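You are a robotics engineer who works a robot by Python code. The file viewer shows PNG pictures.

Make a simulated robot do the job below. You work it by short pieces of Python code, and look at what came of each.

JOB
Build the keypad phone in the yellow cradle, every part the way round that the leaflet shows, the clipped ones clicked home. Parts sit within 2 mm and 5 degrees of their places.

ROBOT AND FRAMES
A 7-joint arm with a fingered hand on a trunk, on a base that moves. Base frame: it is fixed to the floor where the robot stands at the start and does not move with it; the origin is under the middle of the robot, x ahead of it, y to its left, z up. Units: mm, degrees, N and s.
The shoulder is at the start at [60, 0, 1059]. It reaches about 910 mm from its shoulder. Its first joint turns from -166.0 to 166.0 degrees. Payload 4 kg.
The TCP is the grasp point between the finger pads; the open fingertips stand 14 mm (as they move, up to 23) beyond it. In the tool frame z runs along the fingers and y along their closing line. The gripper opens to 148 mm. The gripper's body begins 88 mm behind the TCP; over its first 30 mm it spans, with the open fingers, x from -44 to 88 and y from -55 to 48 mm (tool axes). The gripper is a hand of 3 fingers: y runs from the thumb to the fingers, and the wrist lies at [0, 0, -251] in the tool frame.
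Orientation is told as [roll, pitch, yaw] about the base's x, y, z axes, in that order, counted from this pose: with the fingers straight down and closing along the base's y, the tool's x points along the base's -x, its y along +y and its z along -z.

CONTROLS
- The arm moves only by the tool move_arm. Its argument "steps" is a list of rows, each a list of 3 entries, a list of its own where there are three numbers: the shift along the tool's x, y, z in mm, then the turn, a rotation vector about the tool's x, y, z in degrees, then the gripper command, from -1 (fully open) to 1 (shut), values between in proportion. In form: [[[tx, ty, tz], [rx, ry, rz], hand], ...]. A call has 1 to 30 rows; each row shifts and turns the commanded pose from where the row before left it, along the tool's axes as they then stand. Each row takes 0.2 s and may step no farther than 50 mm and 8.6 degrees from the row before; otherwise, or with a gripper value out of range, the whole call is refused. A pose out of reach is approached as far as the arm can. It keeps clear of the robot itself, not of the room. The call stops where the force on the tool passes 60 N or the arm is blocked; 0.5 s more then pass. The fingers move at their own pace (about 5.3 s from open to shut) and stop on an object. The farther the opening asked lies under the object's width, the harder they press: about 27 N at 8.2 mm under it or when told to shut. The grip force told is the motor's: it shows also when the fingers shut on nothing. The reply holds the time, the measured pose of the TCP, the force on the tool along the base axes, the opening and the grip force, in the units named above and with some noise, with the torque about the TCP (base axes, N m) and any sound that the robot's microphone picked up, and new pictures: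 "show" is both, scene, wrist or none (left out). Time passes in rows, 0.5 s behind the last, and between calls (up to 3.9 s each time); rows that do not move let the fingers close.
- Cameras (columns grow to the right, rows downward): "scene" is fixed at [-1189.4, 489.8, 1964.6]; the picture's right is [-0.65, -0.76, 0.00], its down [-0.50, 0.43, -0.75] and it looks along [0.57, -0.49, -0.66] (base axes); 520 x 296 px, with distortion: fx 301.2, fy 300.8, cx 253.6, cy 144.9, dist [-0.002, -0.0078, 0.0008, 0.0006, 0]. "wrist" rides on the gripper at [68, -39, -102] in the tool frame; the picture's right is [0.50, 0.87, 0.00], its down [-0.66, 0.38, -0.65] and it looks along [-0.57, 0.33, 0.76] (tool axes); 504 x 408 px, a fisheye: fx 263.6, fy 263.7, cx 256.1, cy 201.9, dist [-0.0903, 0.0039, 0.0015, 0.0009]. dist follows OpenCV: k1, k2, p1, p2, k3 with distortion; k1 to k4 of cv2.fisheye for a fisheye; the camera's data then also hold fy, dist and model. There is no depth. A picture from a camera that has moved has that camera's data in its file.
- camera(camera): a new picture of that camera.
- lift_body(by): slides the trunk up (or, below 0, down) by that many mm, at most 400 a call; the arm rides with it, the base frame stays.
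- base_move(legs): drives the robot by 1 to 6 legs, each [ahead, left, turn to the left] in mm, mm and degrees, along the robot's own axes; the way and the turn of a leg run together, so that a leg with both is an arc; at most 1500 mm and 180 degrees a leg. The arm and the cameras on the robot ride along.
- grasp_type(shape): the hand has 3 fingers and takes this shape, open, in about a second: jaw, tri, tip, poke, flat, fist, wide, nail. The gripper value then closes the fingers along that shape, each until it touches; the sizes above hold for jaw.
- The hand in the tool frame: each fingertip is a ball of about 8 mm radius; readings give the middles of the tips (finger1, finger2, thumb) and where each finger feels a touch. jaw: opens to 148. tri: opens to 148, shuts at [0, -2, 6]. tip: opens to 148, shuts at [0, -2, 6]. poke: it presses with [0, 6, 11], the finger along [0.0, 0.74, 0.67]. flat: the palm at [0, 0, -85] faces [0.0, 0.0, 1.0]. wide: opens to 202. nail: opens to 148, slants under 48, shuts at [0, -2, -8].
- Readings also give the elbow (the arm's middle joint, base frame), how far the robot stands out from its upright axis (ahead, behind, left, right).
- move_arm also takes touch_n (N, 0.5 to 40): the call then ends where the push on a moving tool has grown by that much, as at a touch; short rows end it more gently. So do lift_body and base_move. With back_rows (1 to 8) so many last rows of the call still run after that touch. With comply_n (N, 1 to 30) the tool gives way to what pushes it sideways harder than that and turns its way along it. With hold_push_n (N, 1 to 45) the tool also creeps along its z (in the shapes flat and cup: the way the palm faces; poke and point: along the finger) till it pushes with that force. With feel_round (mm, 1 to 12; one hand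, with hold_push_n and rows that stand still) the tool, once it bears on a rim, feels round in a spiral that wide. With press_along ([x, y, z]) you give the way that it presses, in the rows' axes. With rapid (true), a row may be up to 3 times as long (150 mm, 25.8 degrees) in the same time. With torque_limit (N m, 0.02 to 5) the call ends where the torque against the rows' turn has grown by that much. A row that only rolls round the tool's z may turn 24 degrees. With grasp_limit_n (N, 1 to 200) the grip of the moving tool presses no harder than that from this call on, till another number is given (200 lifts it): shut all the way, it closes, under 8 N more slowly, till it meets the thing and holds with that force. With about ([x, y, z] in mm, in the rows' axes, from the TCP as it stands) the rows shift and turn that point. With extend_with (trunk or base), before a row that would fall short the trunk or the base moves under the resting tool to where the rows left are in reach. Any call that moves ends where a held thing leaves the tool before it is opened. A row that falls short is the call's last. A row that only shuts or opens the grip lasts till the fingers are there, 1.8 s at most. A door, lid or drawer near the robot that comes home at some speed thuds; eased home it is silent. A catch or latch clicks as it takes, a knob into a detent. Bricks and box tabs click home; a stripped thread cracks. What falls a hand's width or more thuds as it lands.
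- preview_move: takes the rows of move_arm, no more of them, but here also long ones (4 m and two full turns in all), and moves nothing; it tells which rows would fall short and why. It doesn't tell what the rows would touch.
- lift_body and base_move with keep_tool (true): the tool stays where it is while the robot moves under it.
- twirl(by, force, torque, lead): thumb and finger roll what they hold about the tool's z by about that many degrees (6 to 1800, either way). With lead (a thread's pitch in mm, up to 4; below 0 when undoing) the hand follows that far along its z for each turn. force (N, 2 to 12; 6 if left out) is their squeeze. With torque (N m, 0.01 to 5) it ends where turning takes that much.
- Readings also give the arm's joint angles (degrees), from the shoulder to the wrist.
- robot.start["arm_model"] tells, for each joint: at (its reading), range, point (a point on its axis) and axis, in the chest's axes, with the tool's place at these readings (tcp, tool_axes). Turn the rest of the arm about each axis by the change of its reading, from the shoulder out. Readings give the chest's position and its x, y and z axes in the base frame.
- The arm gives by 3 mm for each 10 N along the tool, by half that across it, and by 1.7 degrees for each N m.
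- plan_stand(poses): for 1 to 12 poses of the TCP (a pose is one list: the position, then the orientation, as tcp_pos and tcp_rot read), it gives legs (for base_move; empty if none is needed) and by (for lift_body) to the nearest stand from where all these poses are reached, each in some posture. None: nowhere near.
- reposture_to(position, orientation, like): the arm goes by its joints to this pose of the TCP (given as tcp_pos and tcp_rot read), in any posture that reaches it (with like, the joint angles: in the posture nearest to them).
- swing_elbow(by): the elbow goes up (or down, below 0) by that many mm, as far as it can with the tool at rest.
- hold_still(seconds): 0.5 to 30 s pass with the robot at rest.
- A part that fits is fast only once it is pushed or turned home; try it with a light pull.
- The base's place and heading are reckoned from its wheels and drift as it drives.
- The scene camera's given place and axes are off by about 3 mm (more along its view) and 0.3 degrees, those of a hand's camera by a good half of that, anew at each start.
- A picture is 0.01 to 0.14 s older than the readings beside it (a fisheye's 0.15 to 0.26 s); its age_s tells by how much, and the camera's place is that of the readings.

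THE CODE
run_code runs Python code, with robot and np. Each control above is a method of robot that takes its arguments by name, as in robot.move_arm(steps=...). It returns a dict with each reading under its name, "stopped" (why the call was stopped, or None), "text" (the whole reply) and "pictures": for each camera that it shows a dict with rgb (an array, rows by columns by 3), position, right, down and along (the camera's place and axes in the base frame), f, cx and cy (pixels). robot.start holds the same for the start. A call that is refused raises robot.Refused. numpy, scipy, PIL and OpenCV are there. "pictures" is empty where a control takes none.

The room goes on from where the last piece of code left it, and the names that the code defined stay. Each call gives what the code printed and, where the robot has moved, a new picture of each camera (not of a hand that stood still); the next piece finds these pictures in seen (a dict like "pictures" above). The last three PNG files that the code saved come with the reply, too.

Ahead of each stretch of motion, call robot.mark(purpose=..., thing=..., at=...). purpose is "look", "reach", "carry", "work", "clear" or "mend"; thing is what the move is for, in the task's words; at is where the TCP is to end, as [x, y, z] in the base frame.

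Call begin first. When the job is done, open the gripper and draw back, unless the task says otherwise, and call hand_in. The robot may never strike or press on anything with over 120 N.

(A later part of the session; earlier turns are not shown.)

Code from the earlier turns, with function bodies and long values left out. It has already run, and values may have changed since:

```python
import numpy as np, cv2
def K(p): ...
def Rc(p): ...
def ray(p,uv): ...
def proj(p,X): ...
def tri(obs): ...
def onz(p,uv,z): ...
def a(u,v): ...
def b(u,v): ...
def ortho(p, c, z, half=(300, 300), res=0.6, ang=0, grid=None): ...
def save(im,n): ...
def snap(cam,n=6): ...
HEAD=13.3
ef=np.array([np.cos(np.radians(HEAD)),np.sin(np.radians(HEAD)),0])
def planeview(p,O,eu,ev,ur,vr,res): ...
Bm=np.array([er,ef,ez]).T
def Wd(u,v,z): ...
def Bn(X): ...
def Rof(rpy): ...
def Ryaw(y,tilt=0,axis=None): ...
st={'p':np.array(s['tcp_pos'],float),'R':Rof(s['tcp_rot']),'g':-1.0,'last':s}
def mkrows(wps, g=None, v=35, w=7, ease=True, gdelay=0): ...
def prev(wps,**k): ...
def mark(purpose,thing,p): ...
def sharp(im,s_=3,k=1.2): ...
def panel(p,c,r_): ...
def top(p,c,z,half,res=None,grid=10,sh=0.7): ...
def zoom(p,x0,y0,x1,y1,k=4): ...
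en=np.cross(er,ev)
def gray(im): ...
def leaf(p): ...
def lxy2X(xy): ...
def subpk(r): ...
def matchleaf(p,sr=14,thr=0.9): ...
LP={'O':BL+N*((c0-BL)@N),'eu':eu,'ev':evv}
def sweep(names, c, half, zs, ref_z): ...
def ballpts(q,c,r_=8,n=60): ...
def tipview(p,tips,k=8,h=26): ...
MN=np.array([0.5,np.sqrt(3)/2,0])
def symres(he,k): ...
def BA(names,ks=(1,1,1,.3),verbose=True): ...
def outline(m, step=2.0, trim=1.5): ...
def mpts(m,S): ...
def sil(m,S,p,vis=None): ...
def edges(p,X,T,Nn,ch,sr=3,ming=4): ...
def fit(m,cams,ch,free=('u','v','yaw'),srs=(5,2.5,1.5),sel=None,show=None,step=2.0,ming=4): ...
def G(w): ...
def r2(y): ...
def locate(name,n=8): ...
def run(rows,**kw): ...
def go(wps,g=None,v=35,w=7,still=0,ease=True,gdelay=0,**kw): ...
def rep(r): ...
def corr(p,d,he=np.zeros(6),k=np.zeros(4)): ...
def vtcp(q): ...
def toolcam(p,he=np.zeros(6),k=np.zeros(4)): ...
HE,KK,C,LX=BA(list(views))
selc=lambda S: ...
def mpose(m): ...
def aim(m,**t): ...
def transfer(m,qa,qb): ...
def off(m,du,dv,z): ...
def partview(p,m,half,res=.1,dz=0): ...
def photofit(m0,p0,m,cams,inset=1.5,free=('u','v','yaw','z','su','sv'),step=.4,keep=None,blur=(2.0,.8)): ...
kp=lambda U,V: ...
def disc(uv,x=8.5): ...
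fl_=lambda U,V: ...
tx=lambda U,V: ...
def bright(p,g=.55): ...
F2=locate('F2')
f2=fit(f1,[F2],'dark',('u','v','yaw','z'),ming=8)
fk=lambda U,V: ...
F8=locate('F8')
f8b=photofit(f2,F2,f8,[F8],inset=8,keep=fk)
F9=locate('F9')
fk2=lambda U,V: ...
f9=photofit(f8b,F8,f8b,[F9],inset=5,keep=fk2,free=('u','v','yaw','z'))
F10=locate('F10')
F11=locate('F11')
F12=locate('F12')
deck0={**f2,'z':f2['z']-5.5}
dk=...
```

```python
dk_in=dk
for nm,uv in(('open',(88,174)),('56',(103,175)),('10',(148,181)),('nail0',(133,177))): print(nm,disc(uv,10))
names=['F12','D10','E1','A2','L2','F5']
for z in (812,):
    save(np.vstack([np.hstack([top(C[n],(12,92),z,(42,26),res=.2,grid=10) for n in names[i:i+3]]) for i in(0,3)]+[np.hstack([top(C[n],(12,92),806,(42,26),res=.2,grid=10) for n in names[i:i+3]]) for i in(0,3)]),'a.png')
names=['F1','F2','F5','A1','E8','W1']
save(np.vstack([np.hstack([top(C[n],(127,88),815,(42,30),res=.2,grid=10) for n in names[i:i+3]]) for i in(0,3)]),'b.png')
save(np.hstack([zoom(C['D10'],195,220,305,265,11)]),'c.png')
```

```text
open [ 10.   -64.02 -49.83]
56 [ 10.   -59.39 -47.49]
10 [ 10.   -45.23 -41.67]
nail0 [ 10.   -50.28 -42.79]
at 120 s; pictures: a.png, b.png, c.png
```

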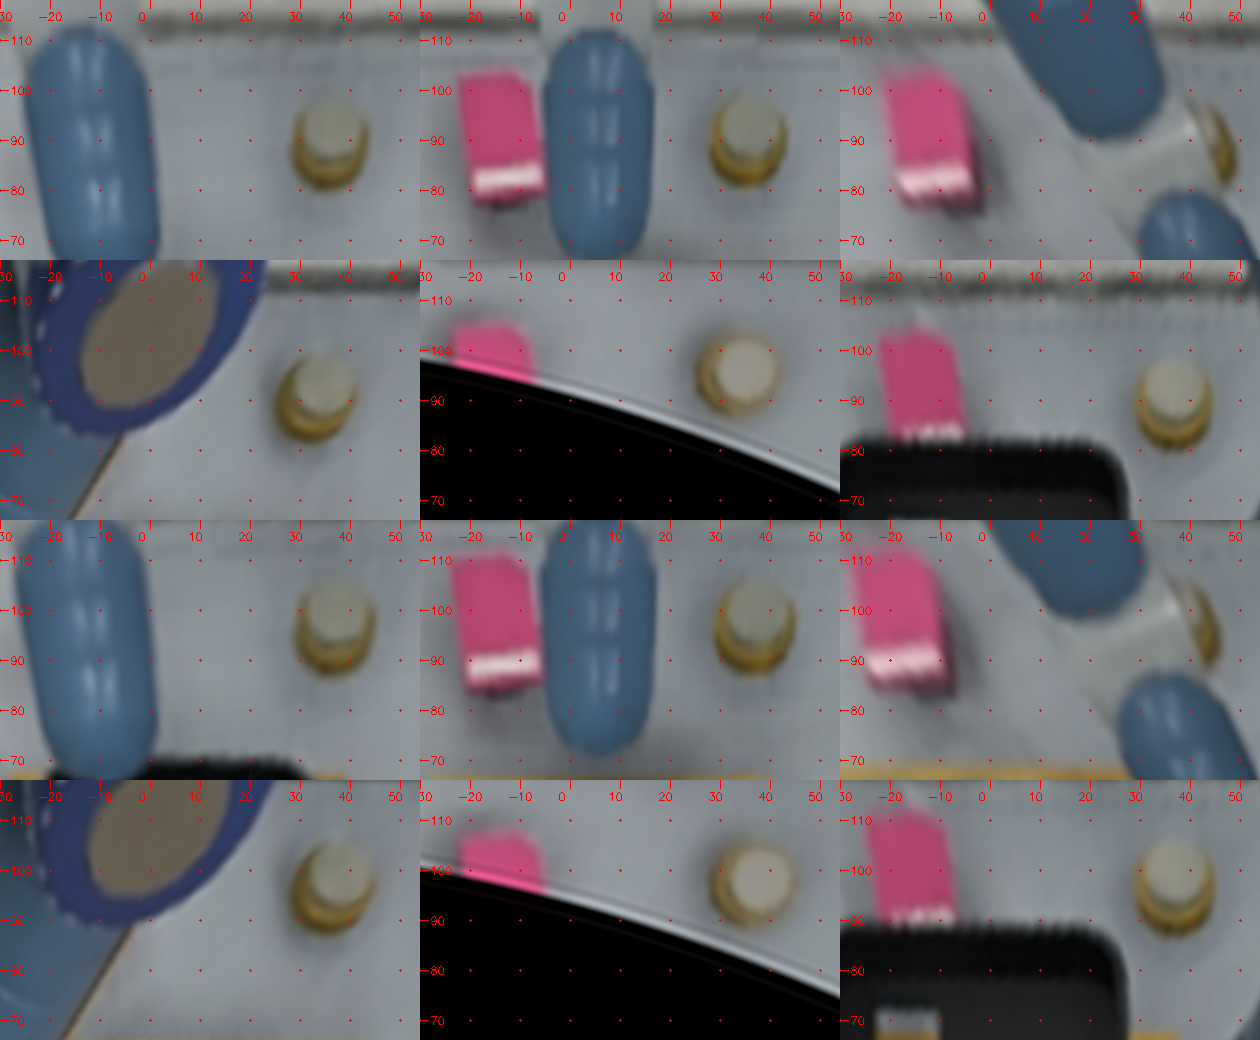

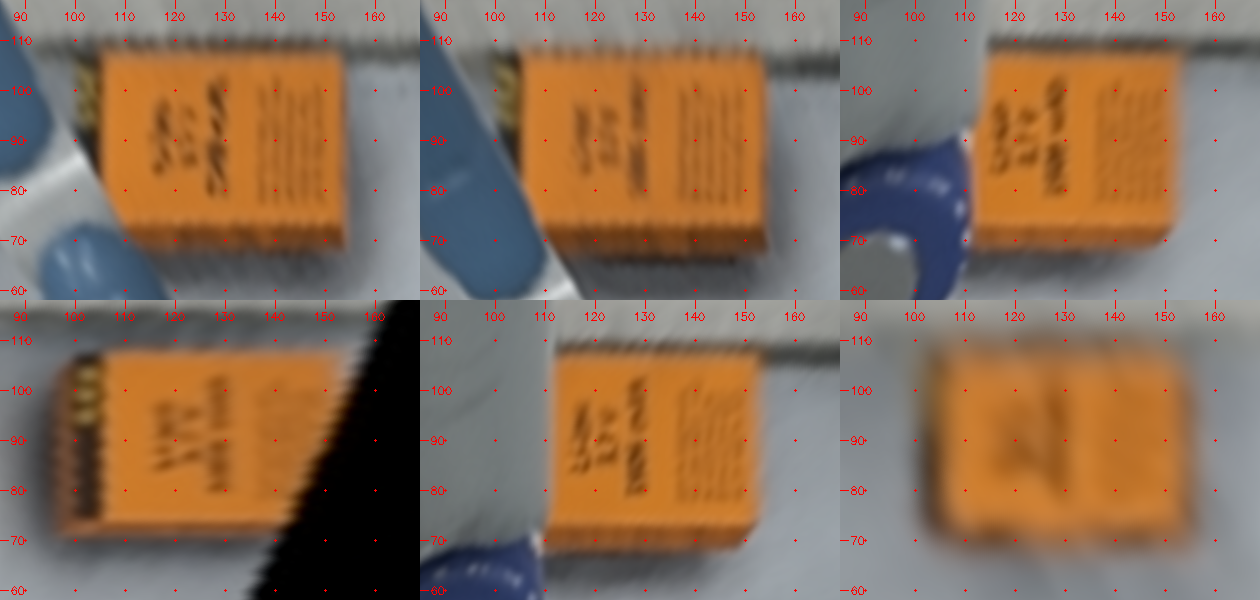

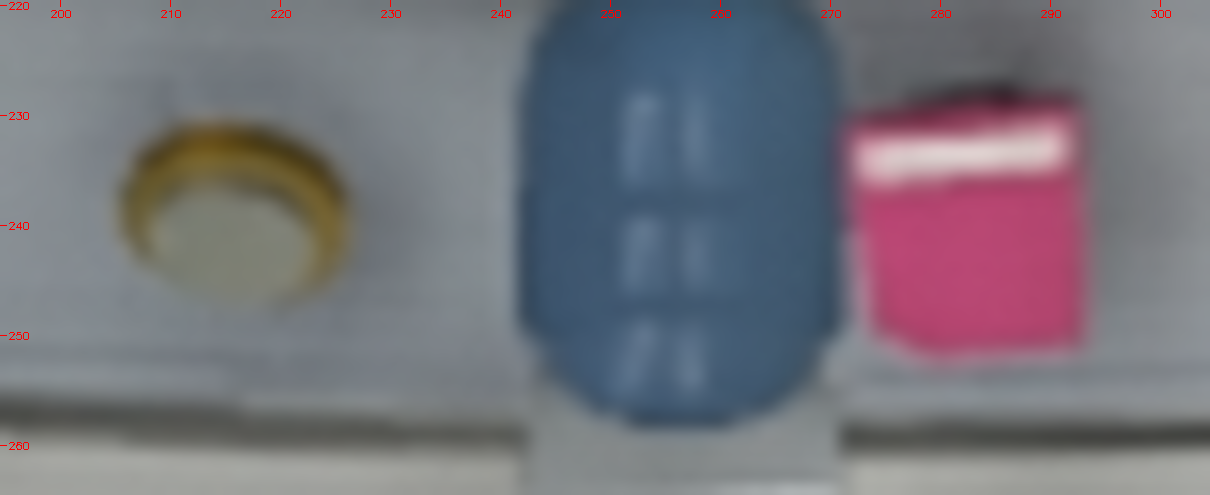

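```python
mark('reach','speaker',Wd(37.3,97.8,803))
r=robot.grasp_type(shape='nail'); st['g']=-1.; st['last']=r
r=go([(Wd(12,15,853),Ryaw(5)),(Wd(30,70,850),Ryaw(40)),(Wd(37.8,97,836),Ryaw(43))],g=G(24),v=9,w=3.5,still=4,grasp_limit_n=8)
S2=locate('S2'); print(*vtcp(S2))
save(zoom(S2,80,90,420,290,4),'a.png')
```

```text
t 126.1 | tcp [ 38.89  97.57 836.3 ] rot [ 0.3  0.1 42.5] F [0.12 0.07 0.3 ] w 23.4 gf 0.1
    mean force: [-0.02, 0.0, -0.19]
    wrist_torque: [0.0, 0.0, 0.03]
    fingertips: [[16.6, 9.7, -8.1], [-17.0, 9.9, -8.1], [-0.3, -20.3, -8.3]]
    cmd [ 37.8  97.  836. ]
S2 n 18 d [ 1.83  0.05 -0.18  0.   -0.03  0.02] err 0.26
[ 38.69  98.93 836.42] [ 0.21  0.04 42.55]
at 126 s; pictures: scene, wrist, a.png
```

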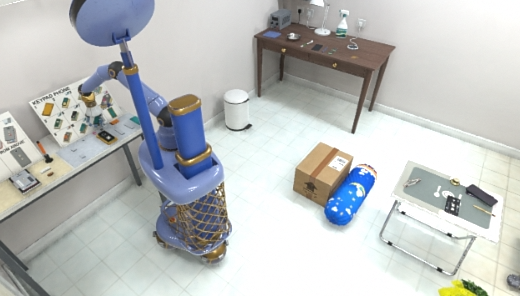

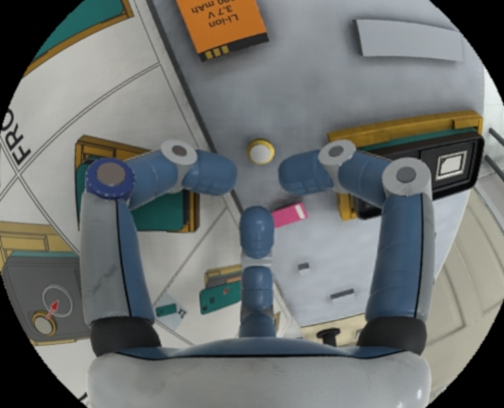

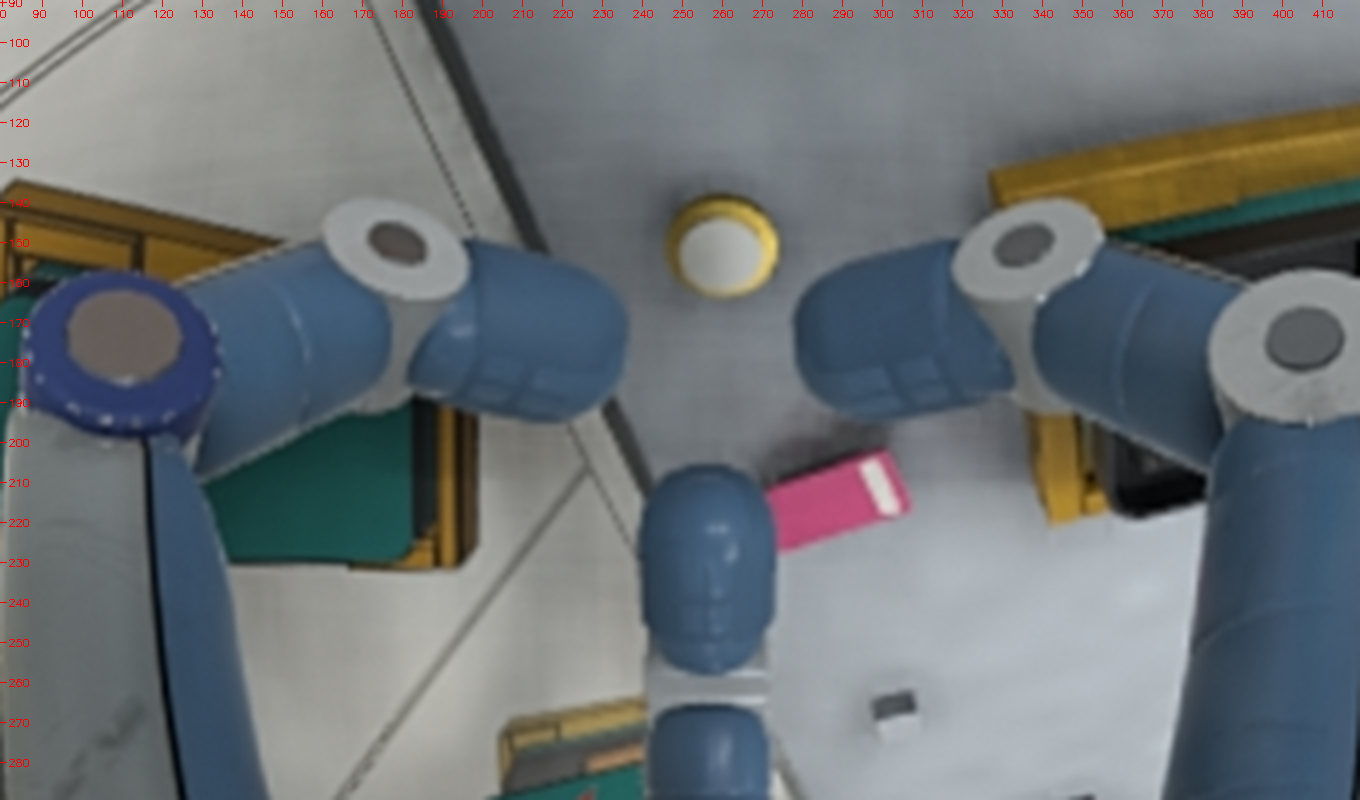

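```python
def ttcp(q):
    p,rot=vtcp(q); R=Rof(rot+[0,0,HEAD]); return p+Bm.T@R@(0.75*np.array([-.866,.5,0])-0.35*MN)
print(disc((178.5,150.3)),disc((110,173),10),ttcp(S2))
cap=fit(dict(u=37.3,v=97.8,yaw=0,r=6,w=12,l=12,z=807,round=True),[S2,C['L2'],C['F5'],C['A2'],C['D10']],'b',('u','v','r','z'),step=.8,ming=4,srs=(3,2,1.5))
cap1=fit(cap,[S2],'b',('u','v','r'),step=.8,ming=4,srs=(2,1.5))
base=fit({**cap,'r':8,'w':16,'l':16,'z':804.5,'h':2},[S2],'yellow',('u','v','r'),step=.8,ming=3,srs=(2,1.5))
sim=fit(dict(u=-14,v=92,yaw=7,w=15,l=25,r=0,z=811.3,h=0),[S2,C['D10'],C['A1'],C['E1'],C['L1'],C['A11']],'pink',('u','v','yaw','w','l','z'),step=1,ming=5)
bat=fit(dict(u=127,v=90.5,yaw=90,w=34,l=53,r=0,z=815,h=4.5),[S2,C['F1'],C['A1'],C['F5']],'orange',('u','v','yaw','w','l','z','h'),ming=8)
save(np.hstack([top(S2,(37,98),z,(14,14),res=.07,grid=5) for z in(802.4,804.5,807)]),'a.png')
save(top(S2,(70,85),802.4,(100,55),grid=10),'b.png')
print('leaflet foot',Bn(LP['O']),LP['ev']@Bm,LP['eu']@Bm); Xs=np.array(list(LX.values())); c0=Xs.mean(0); N=np.linalg.svd(Xs-c0)[2][2]; N*=np.sign(N@en); LN=N@Bm; LC=Bn(c0); print(LN,LC)
```

```text
[  8.5  -40.41 -16.72] [ 10.   -57.75 -45.42] [ 38.08  99.49 836.42]
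u=37.07(0.07) v=97.54(0.16) r=5.52(0.06) z=807.30(0.16) n 272 med 0.16
u=36.67(0.08) v=97.71(0.07) r=6.03(0.05) n 67 med 0.13
u=35.56(0.06) v=97.99(0.05) r=8.25(0.04) n 95 med 0.07
u=-14.46(0.07) v=96.09(0.14) yaw=7.40(0.53) w=15.38(0.13) l=19.39(0.20) z=810.14(0.11) n 381 med 0.18
u=126.17(0.08) v=90.83(0.07) yaw=89.88(0.23) w=33.91(0.12) l=52.38(0.17) z=814.69(0.13) h=4.52(0.20) n 218 med 0.11
leaflet foot [-205.73  125.88  802.99] [0.   0.5  0.87] [ 1. -0.  0.]
[-0.   -0.87  0.5 ] [  5.62 200.27 934.61]
at 126 s; pictures: a.png, b.png
```

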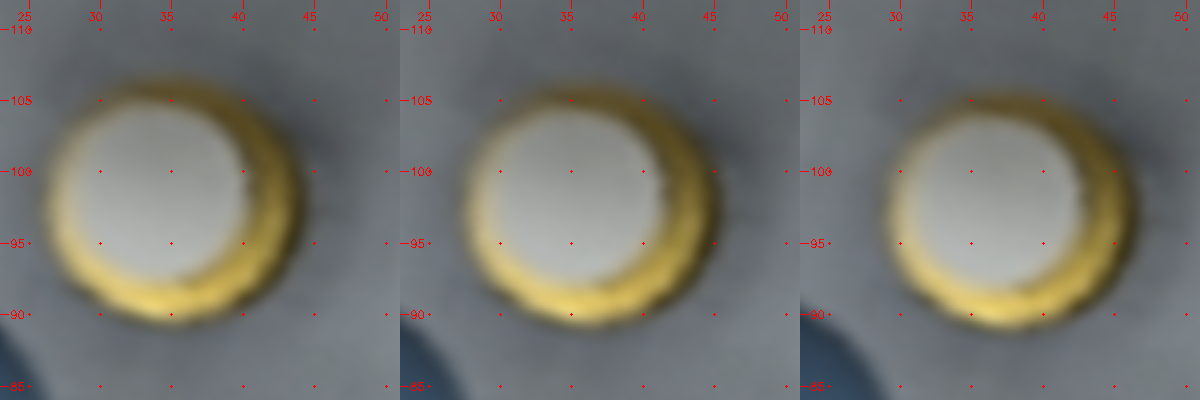

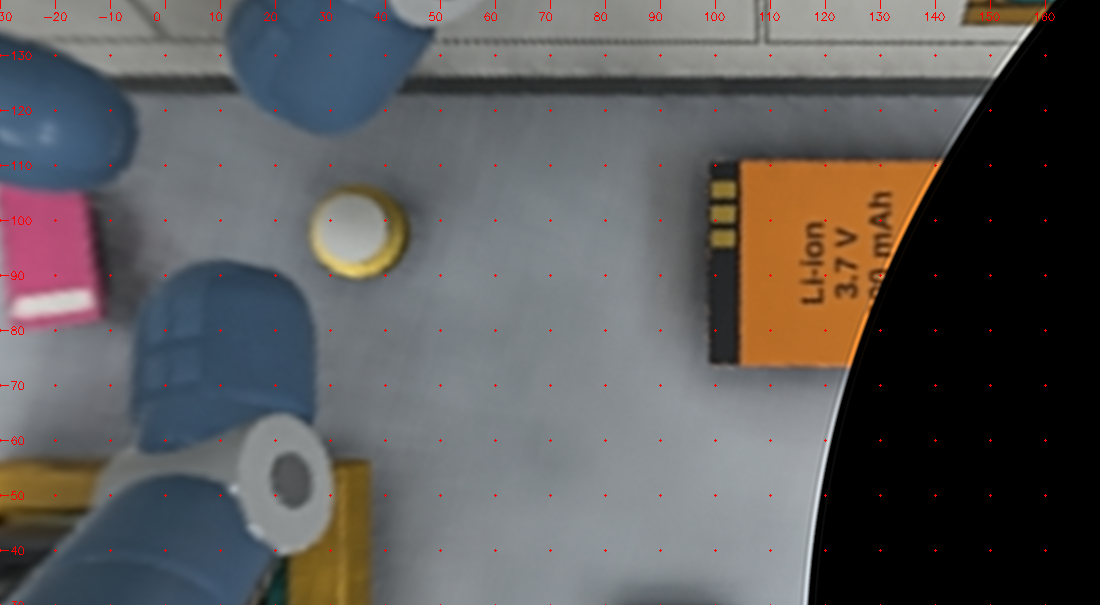

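```python
def fingerpts(shape,w):
    r_=w/2+8
    if shape=='nail': tip=np.array([r_,-8.]); dj=np.array([r_+21,-16.8])
    else:
        th=np.radians(np.interp(w,[0,10,56,88,148],[33,30,17,7.5,-11])); tip=np.array([r_,6.]); dj=tip+23.8*np.array([np.sin(th),-np.cos(th)])
    a_=np.radians(np.linspace(0,50,200)); M=np.c_[33+54*np.sin(a_),-94.5+54*np.cos(a_)]
    d=np.linalg.norm(M-dj,axis=1); ok=M[:,0]>dj[0]-15; j=np.where(ok&(np.gradient(d)>0))[0]; mj=M[j[np.argmin(abs(d[j]-33.4))]]
    P=[];Rr=[]
    for A,B,ra,rb in((tip,dj,8,9.3),(dj,mj,9.5,11),(mj,np.array([33,-94.5]),11.5,13)):
        for t in np.linspace(0,1,8): P.append(A+(B-A)*t); Rr.append(ra+(rb-ra)*t)
    P=np.array(P); out=[]
    for d_ in([.866,.5],[-.866,.5],[0,-1]): out.append(np.c_[np.outer(P[:,0],d_),P[:,1]])
    return np.vstack(out),np.tile(Rr,3)
def boxd(X,c,half,yaw,top_,rr=0):
    q_=np.abs((X[:,:2]-c)@r2(yaw))-(np.array(half)-rr); dxy=np.linalg.norm(np.maximum(q_,0),axis=1)+np.minimum(q_.max(1),0)-rr; dz=X[:,2]-top_
    return np.hypot(np.maximum(dxy,0),np.maximum(dz,0))+np.minimum(np.maximum(dxy,dz),0)
OBS={'leaf':lambda X:(X-LC)@LN,'cradle':lambda X:boxd(X,[5.9,-7.4],[31.8,64],0,816.4),'phone':lambda X:boxd(X,[6,-6.8],[23.6,56],0,826.2,8),'sim':lambda X:boxd(X,[-14,92.3],[7.5,12.5],7.4,811.3),'bat':lambda X:boxd(X,[126.5,90.8],[26.5,17],0,814.8)}
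def clear(p,R,shape,w,skip=()):
    P,Rr=fingerpts(shape,w); X=Bn(Wd(*p)+P@R.T)
    return {k:round(float((f(X)-Rr).min()),1) for k,f in OBS.items() if k not in skip}
for w in(24,21):
  for tilt in(0,4,7):
    for yaw in(35,40,43,46,50):
        R=Ryaw(yaw,tilt); print(w,tilt,yaw,clear((36.8,97.6,802.6+1.5*(w/2+2)*np.sin(np.radians(tilt))*.66),R,'nail',w))
```

```text
24 0 35 {'leaf': 1.3, 'cradle': -5.5, 'phone': 4.3, 'sim': 5.1, 'bat': 22.9}
24 0 40 {'leaf': -1.1, 'cradle': -2.6, 'phone': 8.0, 'sim': 2.4, 'bat': 26.2}
24 0 43 {'leaf': -2.5, 'cradle': -0.6, 'phone': 10.3, 'sim': 1.2, 'bat': 28.3}
24 0 46 {'leaf': -3.8, 'cradle': 1.4, 'phone': 12.6, 'sim': 0.3, 'bat': 30.5}
24 0 50 {'leaf': -5.5, 'cradle': 4.2, 'phone': 15.8, 'sim': -0.3, 'bat': 33.3}
24 4 35 {'leaf': 3.7, 'cradle': -6.6, 'phone': 2.8, 'sim': 5.7, 'bat': 23.0}
24 4 40 {'leaf': 1.3, 'cradle': -3.2, 'phone': 6.8, 'sim': 3.3, 'bat': 26.3}
24 4 43 {'leaf': -0.0, 'cradle': -1.1, 'phone': 9.3, 'sim': 2.2, 'bat': 28.3}
24 4 46 {'leaf': -1.3, 'cradle': 1.0, 'phone': 11.8, 'sim': 1.5, 'bat': 30.4}
24 4 50 {'leaf': -2.9, 'cradle': 3.7, 'phone': 15.1, 'sim': 0.9, 'bat': 33.1}
24 7 35 {'leaf': 5.5, 'cradle': -6.8, 'phone': 2.1, 'sim': 6.3, 'bat': 23.3}
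24 7 40 {'leaf': 3.2, 'cradle': -3.3, 'phone': 6.2, 'sim': 4.1, 'bat': 26.4}
24 7 43 {'leaf': 1.9, 'cradle': -1.2, 'phone': 8.7, 'sim': 3.2, 'bat': 28.4}
24 7 46 {'leaf': 0.7, 'cradle': 0.9, 'phone': 11.2, 'sim': 2.5, 'bat': 30.4}
24 7 50 {'leaf': -0.8, 'cradle': 3.5, 'phone': 14.5, 'sim': 1.8, 'bat': 33.1}
21 0 35 {'leaf': 2.1, 'cradle': -5.2, 'phone': 4.6, 'sim': 5.5, 'bat': 23.5}
21 0 40 {'leaf': -0.3, 'cradle': -2.5, 'phone': 8.3, 'sim': 3.0, 'bat': 26.7}
21 0 43 {'leaf': -1.6, 'cradle': -0.6, 'phone': 10.6, 'sim': 1.9, 'bat': 28.7}
21 0 46 {'leaf': -2.9, 'cradle': 1.4, 'phone': 12.8, 'sim': 1.1, 'bat': 30.7}
21 0 50 {'leaf': -4.5, 'cradle': 4.0, 'phone': 15.9, 'sim': 0.5, 'bat': 33.5}
21 4 35 {'leaf': 4.3, 'cradle': -6.7, 'phone': 3.1, 'sim': 6.0, 'bat': 23.6}
21 4 40 {'leaf': 2.1, 'cradle': -3.4, 'phone': 7.0, 'sim': 3.8, 'bat': 26.8}
21 4 43 {'leaf': 0.8, 'cradle': -1.3, 'phone': 9.4, 'sim': 2.8, 'bat': 28.7}
21 4 46 {'leaf': -0.4, 'cradle': 0.7, 'phone': 11.8, 'sim': 2.2, 'bat': 30.7}
21 4 50 {'leaf': -2.0, 'cradle': 3.5, 'phone': 15.0, 'sim': 1.5, 'bat': 33.4}
21 7 35 {'leaf': 6.1, 'cradle': -7.0, 'phone': 2.3, 'sim': 6.6, 'bat': 23.9}
21 7 40 {'leaf': 3.9, 'cradle': -3.5, 'phone': 6.3, 'sim': 4.5, 'bat': 26.9}
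21 7 43 {'leaf': 2.6, 'cradle': -1.5, 'phone': 8.7, 'sim': 3.6, 'bat': 28.9}
21 7 46 {'leaf': 1.5, 'cradle': 0.6, 'phone': 11.2, 'sim': 3.0, 'bat': 30.8}
21 7 50 {'leaf': 0.0, 'cradle': 3.3, 'phone': 14.4, 'sim': 2.2, 'bat': 33.4}
at 126 s; pictures: none, as the robot has not moved
```

```python
r=go([(Wd(37.4,95.2,824),Ryaw(45.3,5)),(Wd(37.4,95.2,812),None)],g=G(21),v=5,w=2.5,still=3,touch_n=3)
S3=locate('S3'); print(*vtcp(S3),ttcp(S3))
cap3=fit(cap1,[S3],'b',('u','v','r'),step=.8,ming=4,srs=(4,2,1.5))
print(clear(ttcp(S3)-[0,0,8.5],st['R'],'nail',r['width']))
save(zoom(S3,80,90,420,290,4),'a.png')
```

```text
t 128.1 | tcp [ 37.43  95.76 813.7 ] rot [-3.3 -3.4 45.2] F [-0.53 -0.08 -0.5 ] w 19.7 gf 0.1
    mean force: [0.26, -0.01, 0.4]
    wrist_torque: [0.02, 0.0, 0.0]
    fingertips: [[15.9, 9.2, -8.3], [-15.2, 8.9, -7.8], [-0.1, -17.8, -7.9]]
    cmd [ 37.4  95.2 812. ]
S3 n 13 d [ 1.39  0.11 -0.16 -0.04  0.    0.04] err 0.29
[ 37.47  96.56 812.83] [-3.23 -3.38 45.14] [ 36.83  97.08 812.87]
u=36.38(0.06) v=97.51(0.06) r=6.03(0.04) n 71 med 0.09
{'leaf': 1.6, 'cradle': 0.1, 'phone': 11.0, 'sim': 3.5, 'bat': 30.4}
at 128 s; pictures: scene, wrist, a.png
```

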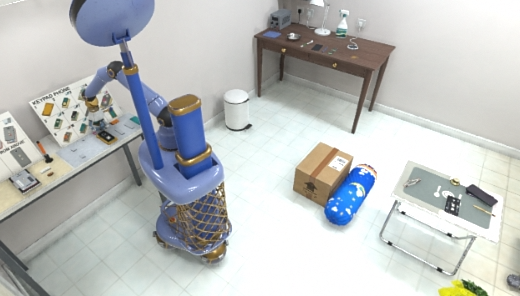

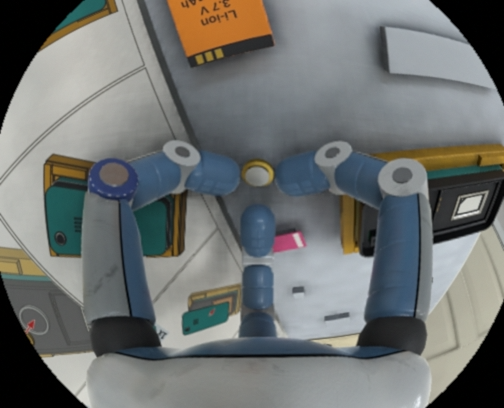

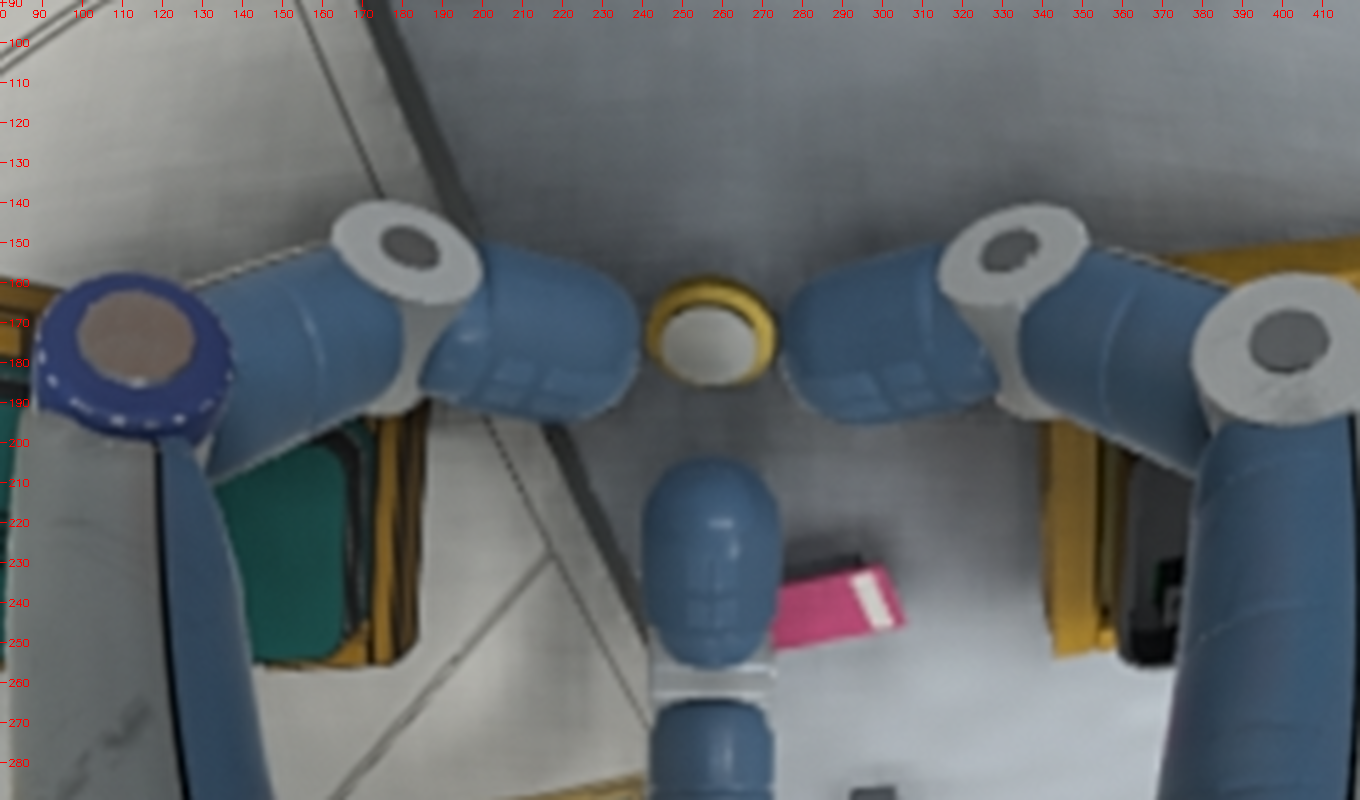

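```python
r=go([(Wd(37.8,95.3,809),None),(Wd(37.8,95.3,800),None)],v=1.2,ease=False,still=2,touch_n=2.5)
S4=locate('S4'); print(*vtcp(S4),ttcp(S4))
cap4=fit(cap1,[S4],'b',('u','v','r'),step=.8,ming=4,srs=(3,2,1.5))
save(zoom(S4,80,90,420,290,4),'a.png')
```

```text
t 130.8 | tcp [ 37.79  95.98 804.2 ] rot [-3.3 -3.4 45.2] F [0.99 0.28 1.3 ] w 21.1 gf 0.1
    wrist_torque: [-0.02, 0.03, 0.02]
    fingertips: [[16.3, 8.2, -8.5], [-15.2, 8.9, -7.8], [-0.7, -18.0, -9.4]]
    touch: [[16.3, 10.2, -1.3], -, -]
    stopped in row 11: the force on the tool changed by as much as was asked; the commanded pose now lies on the row's line, as far along as the tool got
    cmd [ 37.8  95.3 804.2]
S4 n 13 d [ 1.12 -0.08 -0.71 -0.07  0.03  0.03] err 0.27
[ 38.06  96.23 803.53] [-3.23 -3.39 45.2 ] [ 37.42  96.76 803.57]
u=36.32(0.06) v=97.70(0.06) r=6.14(0.04) n 71 med 0.11
at 131 s; pictures: scene, wrist, a.png
```

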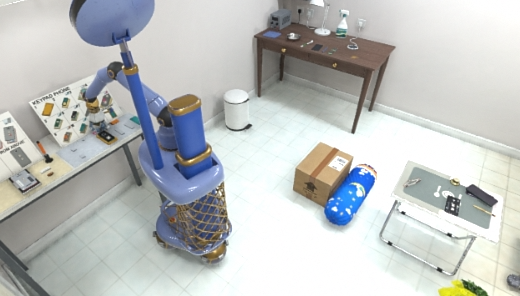

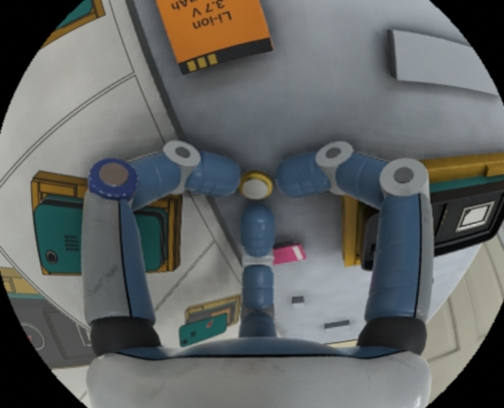

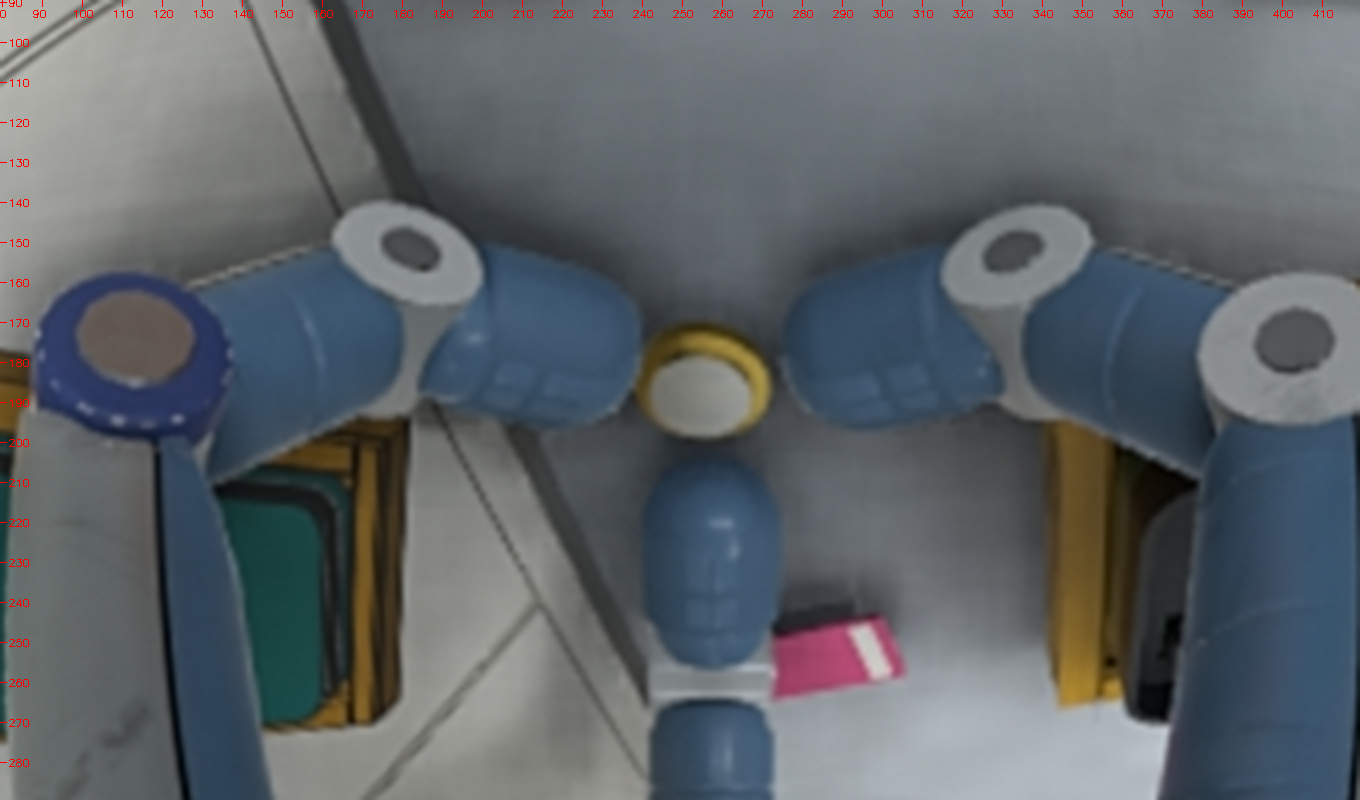

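```python
r=go([(Wd(37.5,95.2,802.0),Ryaw(44.8,1.5))],v=1,w=1.2,ease=False,still=5,hold_push_n=3)
S5=locate('S5'); print(*vtcp(S5),ttcp(S5))
cap5=fit(cap1,[S5],'b',('u','v','r'),step=.8,ming=4,srs=(3,2,1.5))
save(zoom(S5,80,90,420,290,4),'a.png')
```

```text
t 132.7 | tcp [ 38.08  96.32 803.9 ] rot [-1.1 -1.1 44.4] F [-0.27 -1.99  2.9 ] w 20.9 gf 0.1
    mean force: [-1.72, -0.03, 3.26]
    wrist_torque: [-0.03, -0.04, -0.03]
    fingertips: [[15.7, 9.3, -7.3], [-15.2, 8.9, -7.8], [-0.7, -18.6, -8.1]]
    touch: [[14.9, 9.9, -0.1], -, [-5.0, -44.7, -9.6]]
    cmd [ 37.5   95.17 802.97]
S5 n 10 d [-0.27 -0.48 -0.59  0.04  0.1   0.01] err 0.12
[ 37.82  95.07 803.09] [-1.03 -1.23 44.47] [ 37.19  95.6  803.11]
u=35.93(0.08) v=96.02(0.09) r=6.18(0.06) n 71 med 0.17
at 133 s; pictures: scene, wrist, a.png
```

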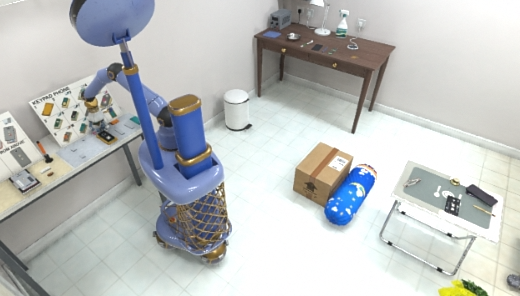

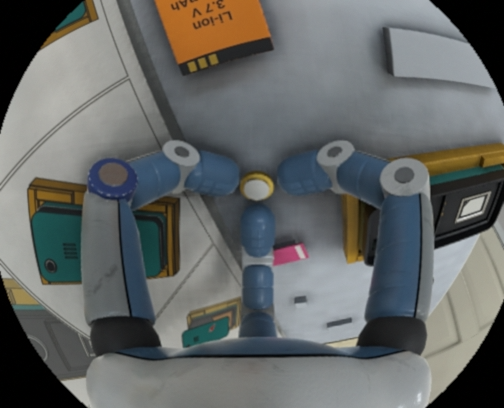

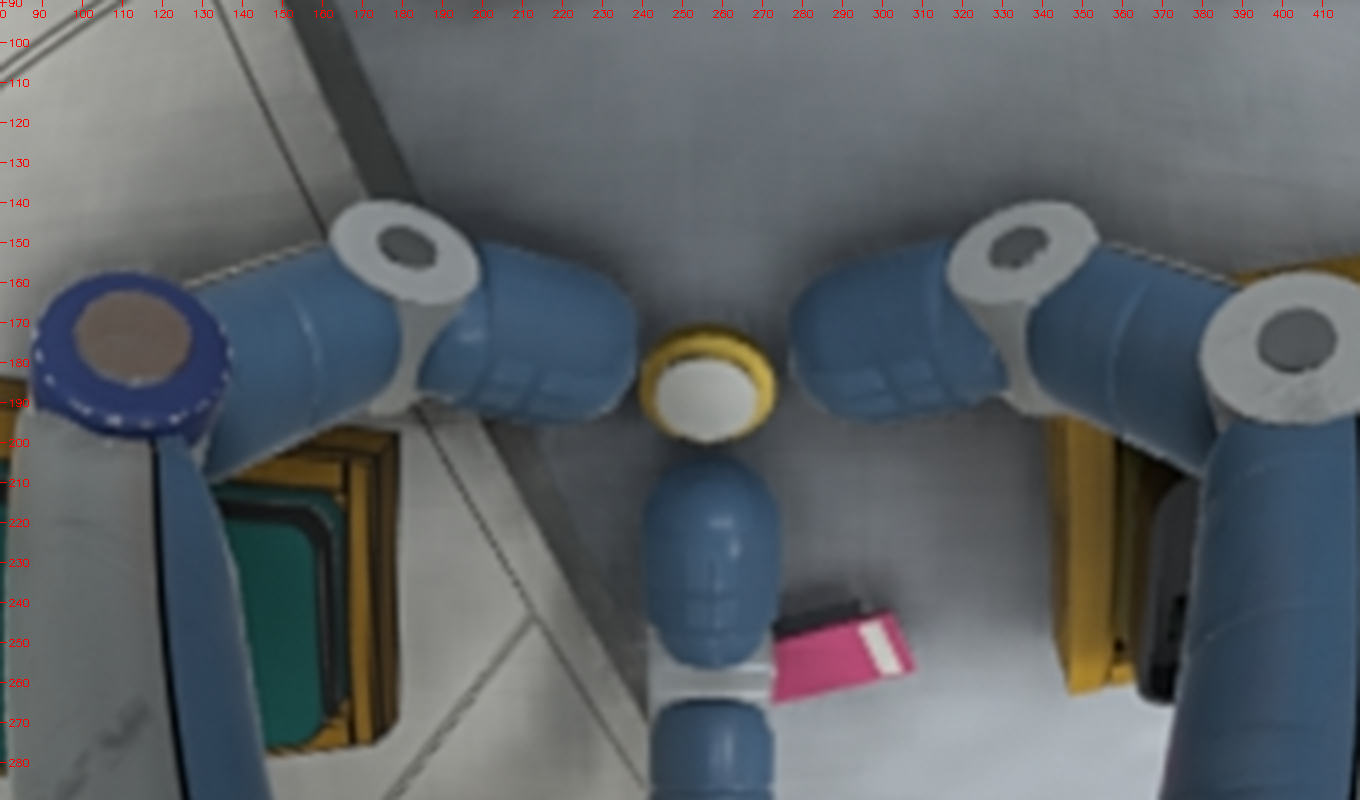

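```python
r=go([(st['p']-0.7*ef,None)],g=1,still=4,hold_push_n=3,grasp_limit_n=4)
S6=locate('S6'); print(*vtcp(S6),ttcp(S6))
cap6=fit(cap5,[S6],'b',('u','v','r'),step=.8,ming=4,srs=(3,2,1.5))
save(zoom(S6,80,90,420,290,4),'a.png')
```

```text
t 134.2 | tcp [ 37.15  95.41 802.5 ] rot [-1.  -1.2 44.5] F [0.36 0.22 1.5 ] w 12.1 gf 4.0
    mean force: [-0.11, 0.09, 2.38]
    wrist_torque: [0.01, -0.02, -0.02]
    fingertips: [[12.3, 5.6, -8.8], [-12.1, 6.0, -8.6], [0.3, -14.3, -8.4]]
    touch: [[7.5, 4.3, -2.9], [-7.0, 3.0, -3.2], [-0.8, -8.4, -3.6]]
    cmd [ 37.5   94.51 801.58]
S6 n 11 d [ 0.11 -0.07  0.13  0.09  0.05  0.03] err 0.17
[ 37.6   94.89 802.58] [-0.85 -1.2  44.5 ] [ 36.98  95.43 802.6 ]
u=36.50(0.09) v=95.68(0.11) r=6.07(0.06) n 53 med 0.14
at 134 s; pictures: scene, wrist, a.png
```

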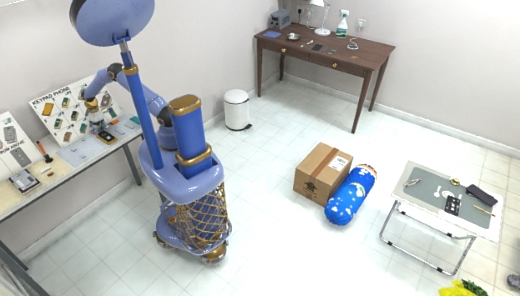

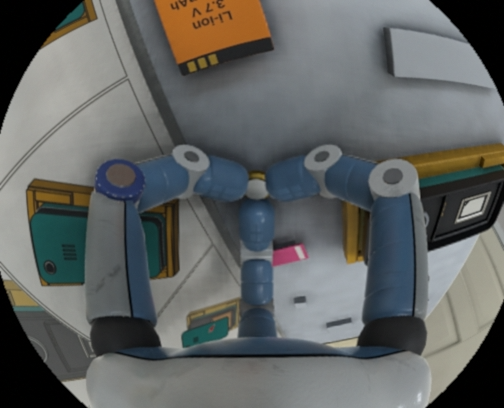

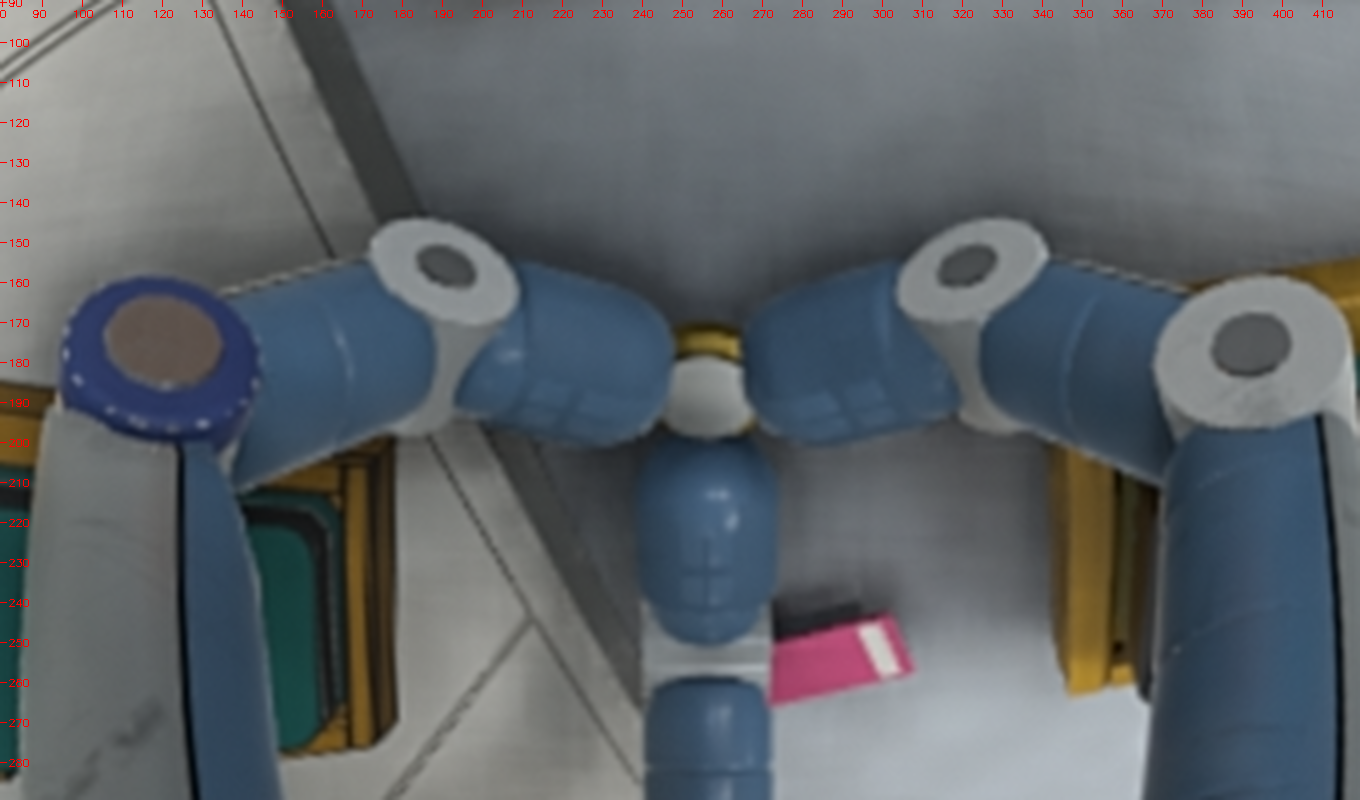

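```python
mark('carry','speaker',Wd(6.3,20,824))
r=go([(st['p']+[0,0,4],None),(st['p']+[0,0,16],None)],v=3,still=2)
S7=locate('S7'); print(*vtcp(S7),ttcp(S7))
cap7=transfer(cap6,S6,S7)
cap7=fit(cap7,[S7],'b',('u','v','r'),step=.8,ming=4,srs=(3,2,1.5))
save(zoom(S7,80,90,420,290,4),'a.png')
```

```text
t 136.1 | tcp [ 37.49  95.13 819.1 ] rot [-0.9 -1.2 44.5] F [0.58 0.27 0.7 ] w 12.3 gf 4.5
    mean force: [-0.34, -0.03, 0.11]
    wrist_torque: [0.03, 0.01, -0.03]
    fingertips: [[11.6, 6.2, -9.2], [-12.1, 6.0, -8.6], [0.3, -14.3, -8.4]]
    touch: [[6.5, 3.7, -2.4], [-7.6, 3.0, -2.0], [-0.8, -9.2, -2.6]]
    cmd [ 37.5   94.51 817.58]
S7 n 16 d [ 0.16 -0.3  -0.8   0.13  0.12 -0.03] err 0.22
[ 37.76  94.6  817.57] [-0.83 -1.24 44.53] [ 37.13  95.14 817.59]
held {'u': 36.65, 'v': 95.39, 'z': 822.29, 'yaw': 0.02, 'su': -0.04, 'sv': 0.01}
u=36.97(0.07) v=95.40(0.13) r=6.04(0.06) n 50 med 0.13
at 136 s; pictures: scene, wrist, a.png
```

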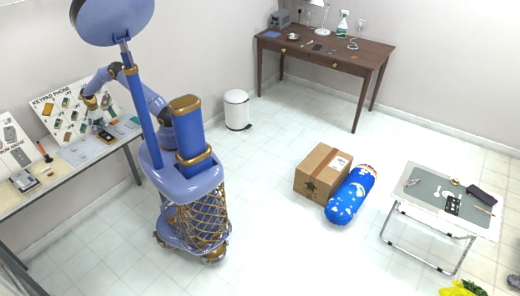

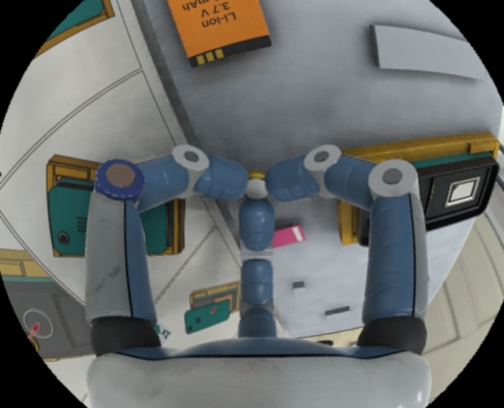

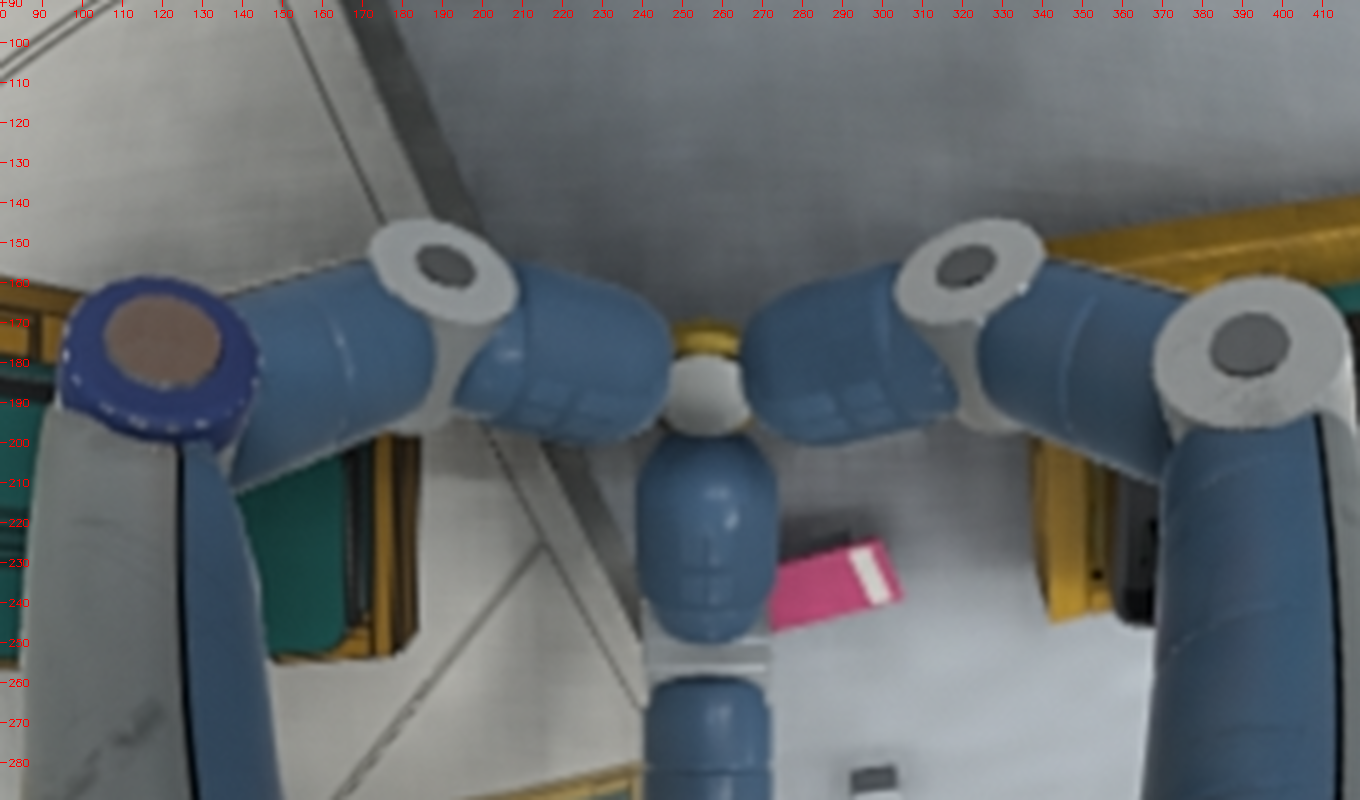

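```python
r=go([(Wd(35,88,836),Ryaw(38)),(Wd(8,24,837),Ryaw(-23)),(Wd(6.6,19.4,830),Ryaw(-25))],v=13,w=7,still=3)
S8=locate('S8'); print(*vtcp(S8),ttcp(S8))
cap8=transfer(cap7,S7,S8)
cap8=fit(cap8,[S8],'b',('u','v'),step=.8,ming=4,srs=(2,1.5))
trayk=lambda U,V:(V<-6)
dk8=photofit(dk_in,F12,dk_in,[S8],inset=8,keep=trayk,free=('u','v','yaw','z'))
save(np.hstack([top(bright(p,.7),(6,-8),822,(42,72),res=.13) for p in (F12,S8)]),'b.png')
```

```text
t 139.2 | tcp [  5.63  18.6  830.4 ] rot [ -0.2  -0.1 -25. ] F [0.31 0.03 0.  ] w 11.9 gf 3.6
    mean force: [-0.24, 0.13, -0.25]
    wrist_torque: [-0.01, -0.03, -0.06]
    fingertips: [[11.6, 6.2, -9.2], [-11.6, 5.6, -9.5], [-0.5, -15.7, -8.2]]
    touch: [[7.1, 1.7, -1.4], [-6.7, 1.9, -1.9], [0.5, -10.3, -1.7]]
    cmd [  6.6  19.4 830. ]
S8 n 19 d [-1.21  0.56  0.55  0.11 -0.06 -0.08] err 0.13
[  5.3   18.12 830.72] [ -0.01  -0.14 -25.07] [  5.58  18.9  830.73]
held {'u': 5.87, 'v': 19.19, 'z': 835.42, 'yaw': -69.56, 'su': -1.21, 'sv': -0.61}
u=6.70(0.19) v=18.91(0.13) n 28 med 0.24
photo u=5.64 v=-8.97 yaw=-0.88 z=820.78 rms 0.20
at 139 s; pictures: scene, wrist, b.png
```

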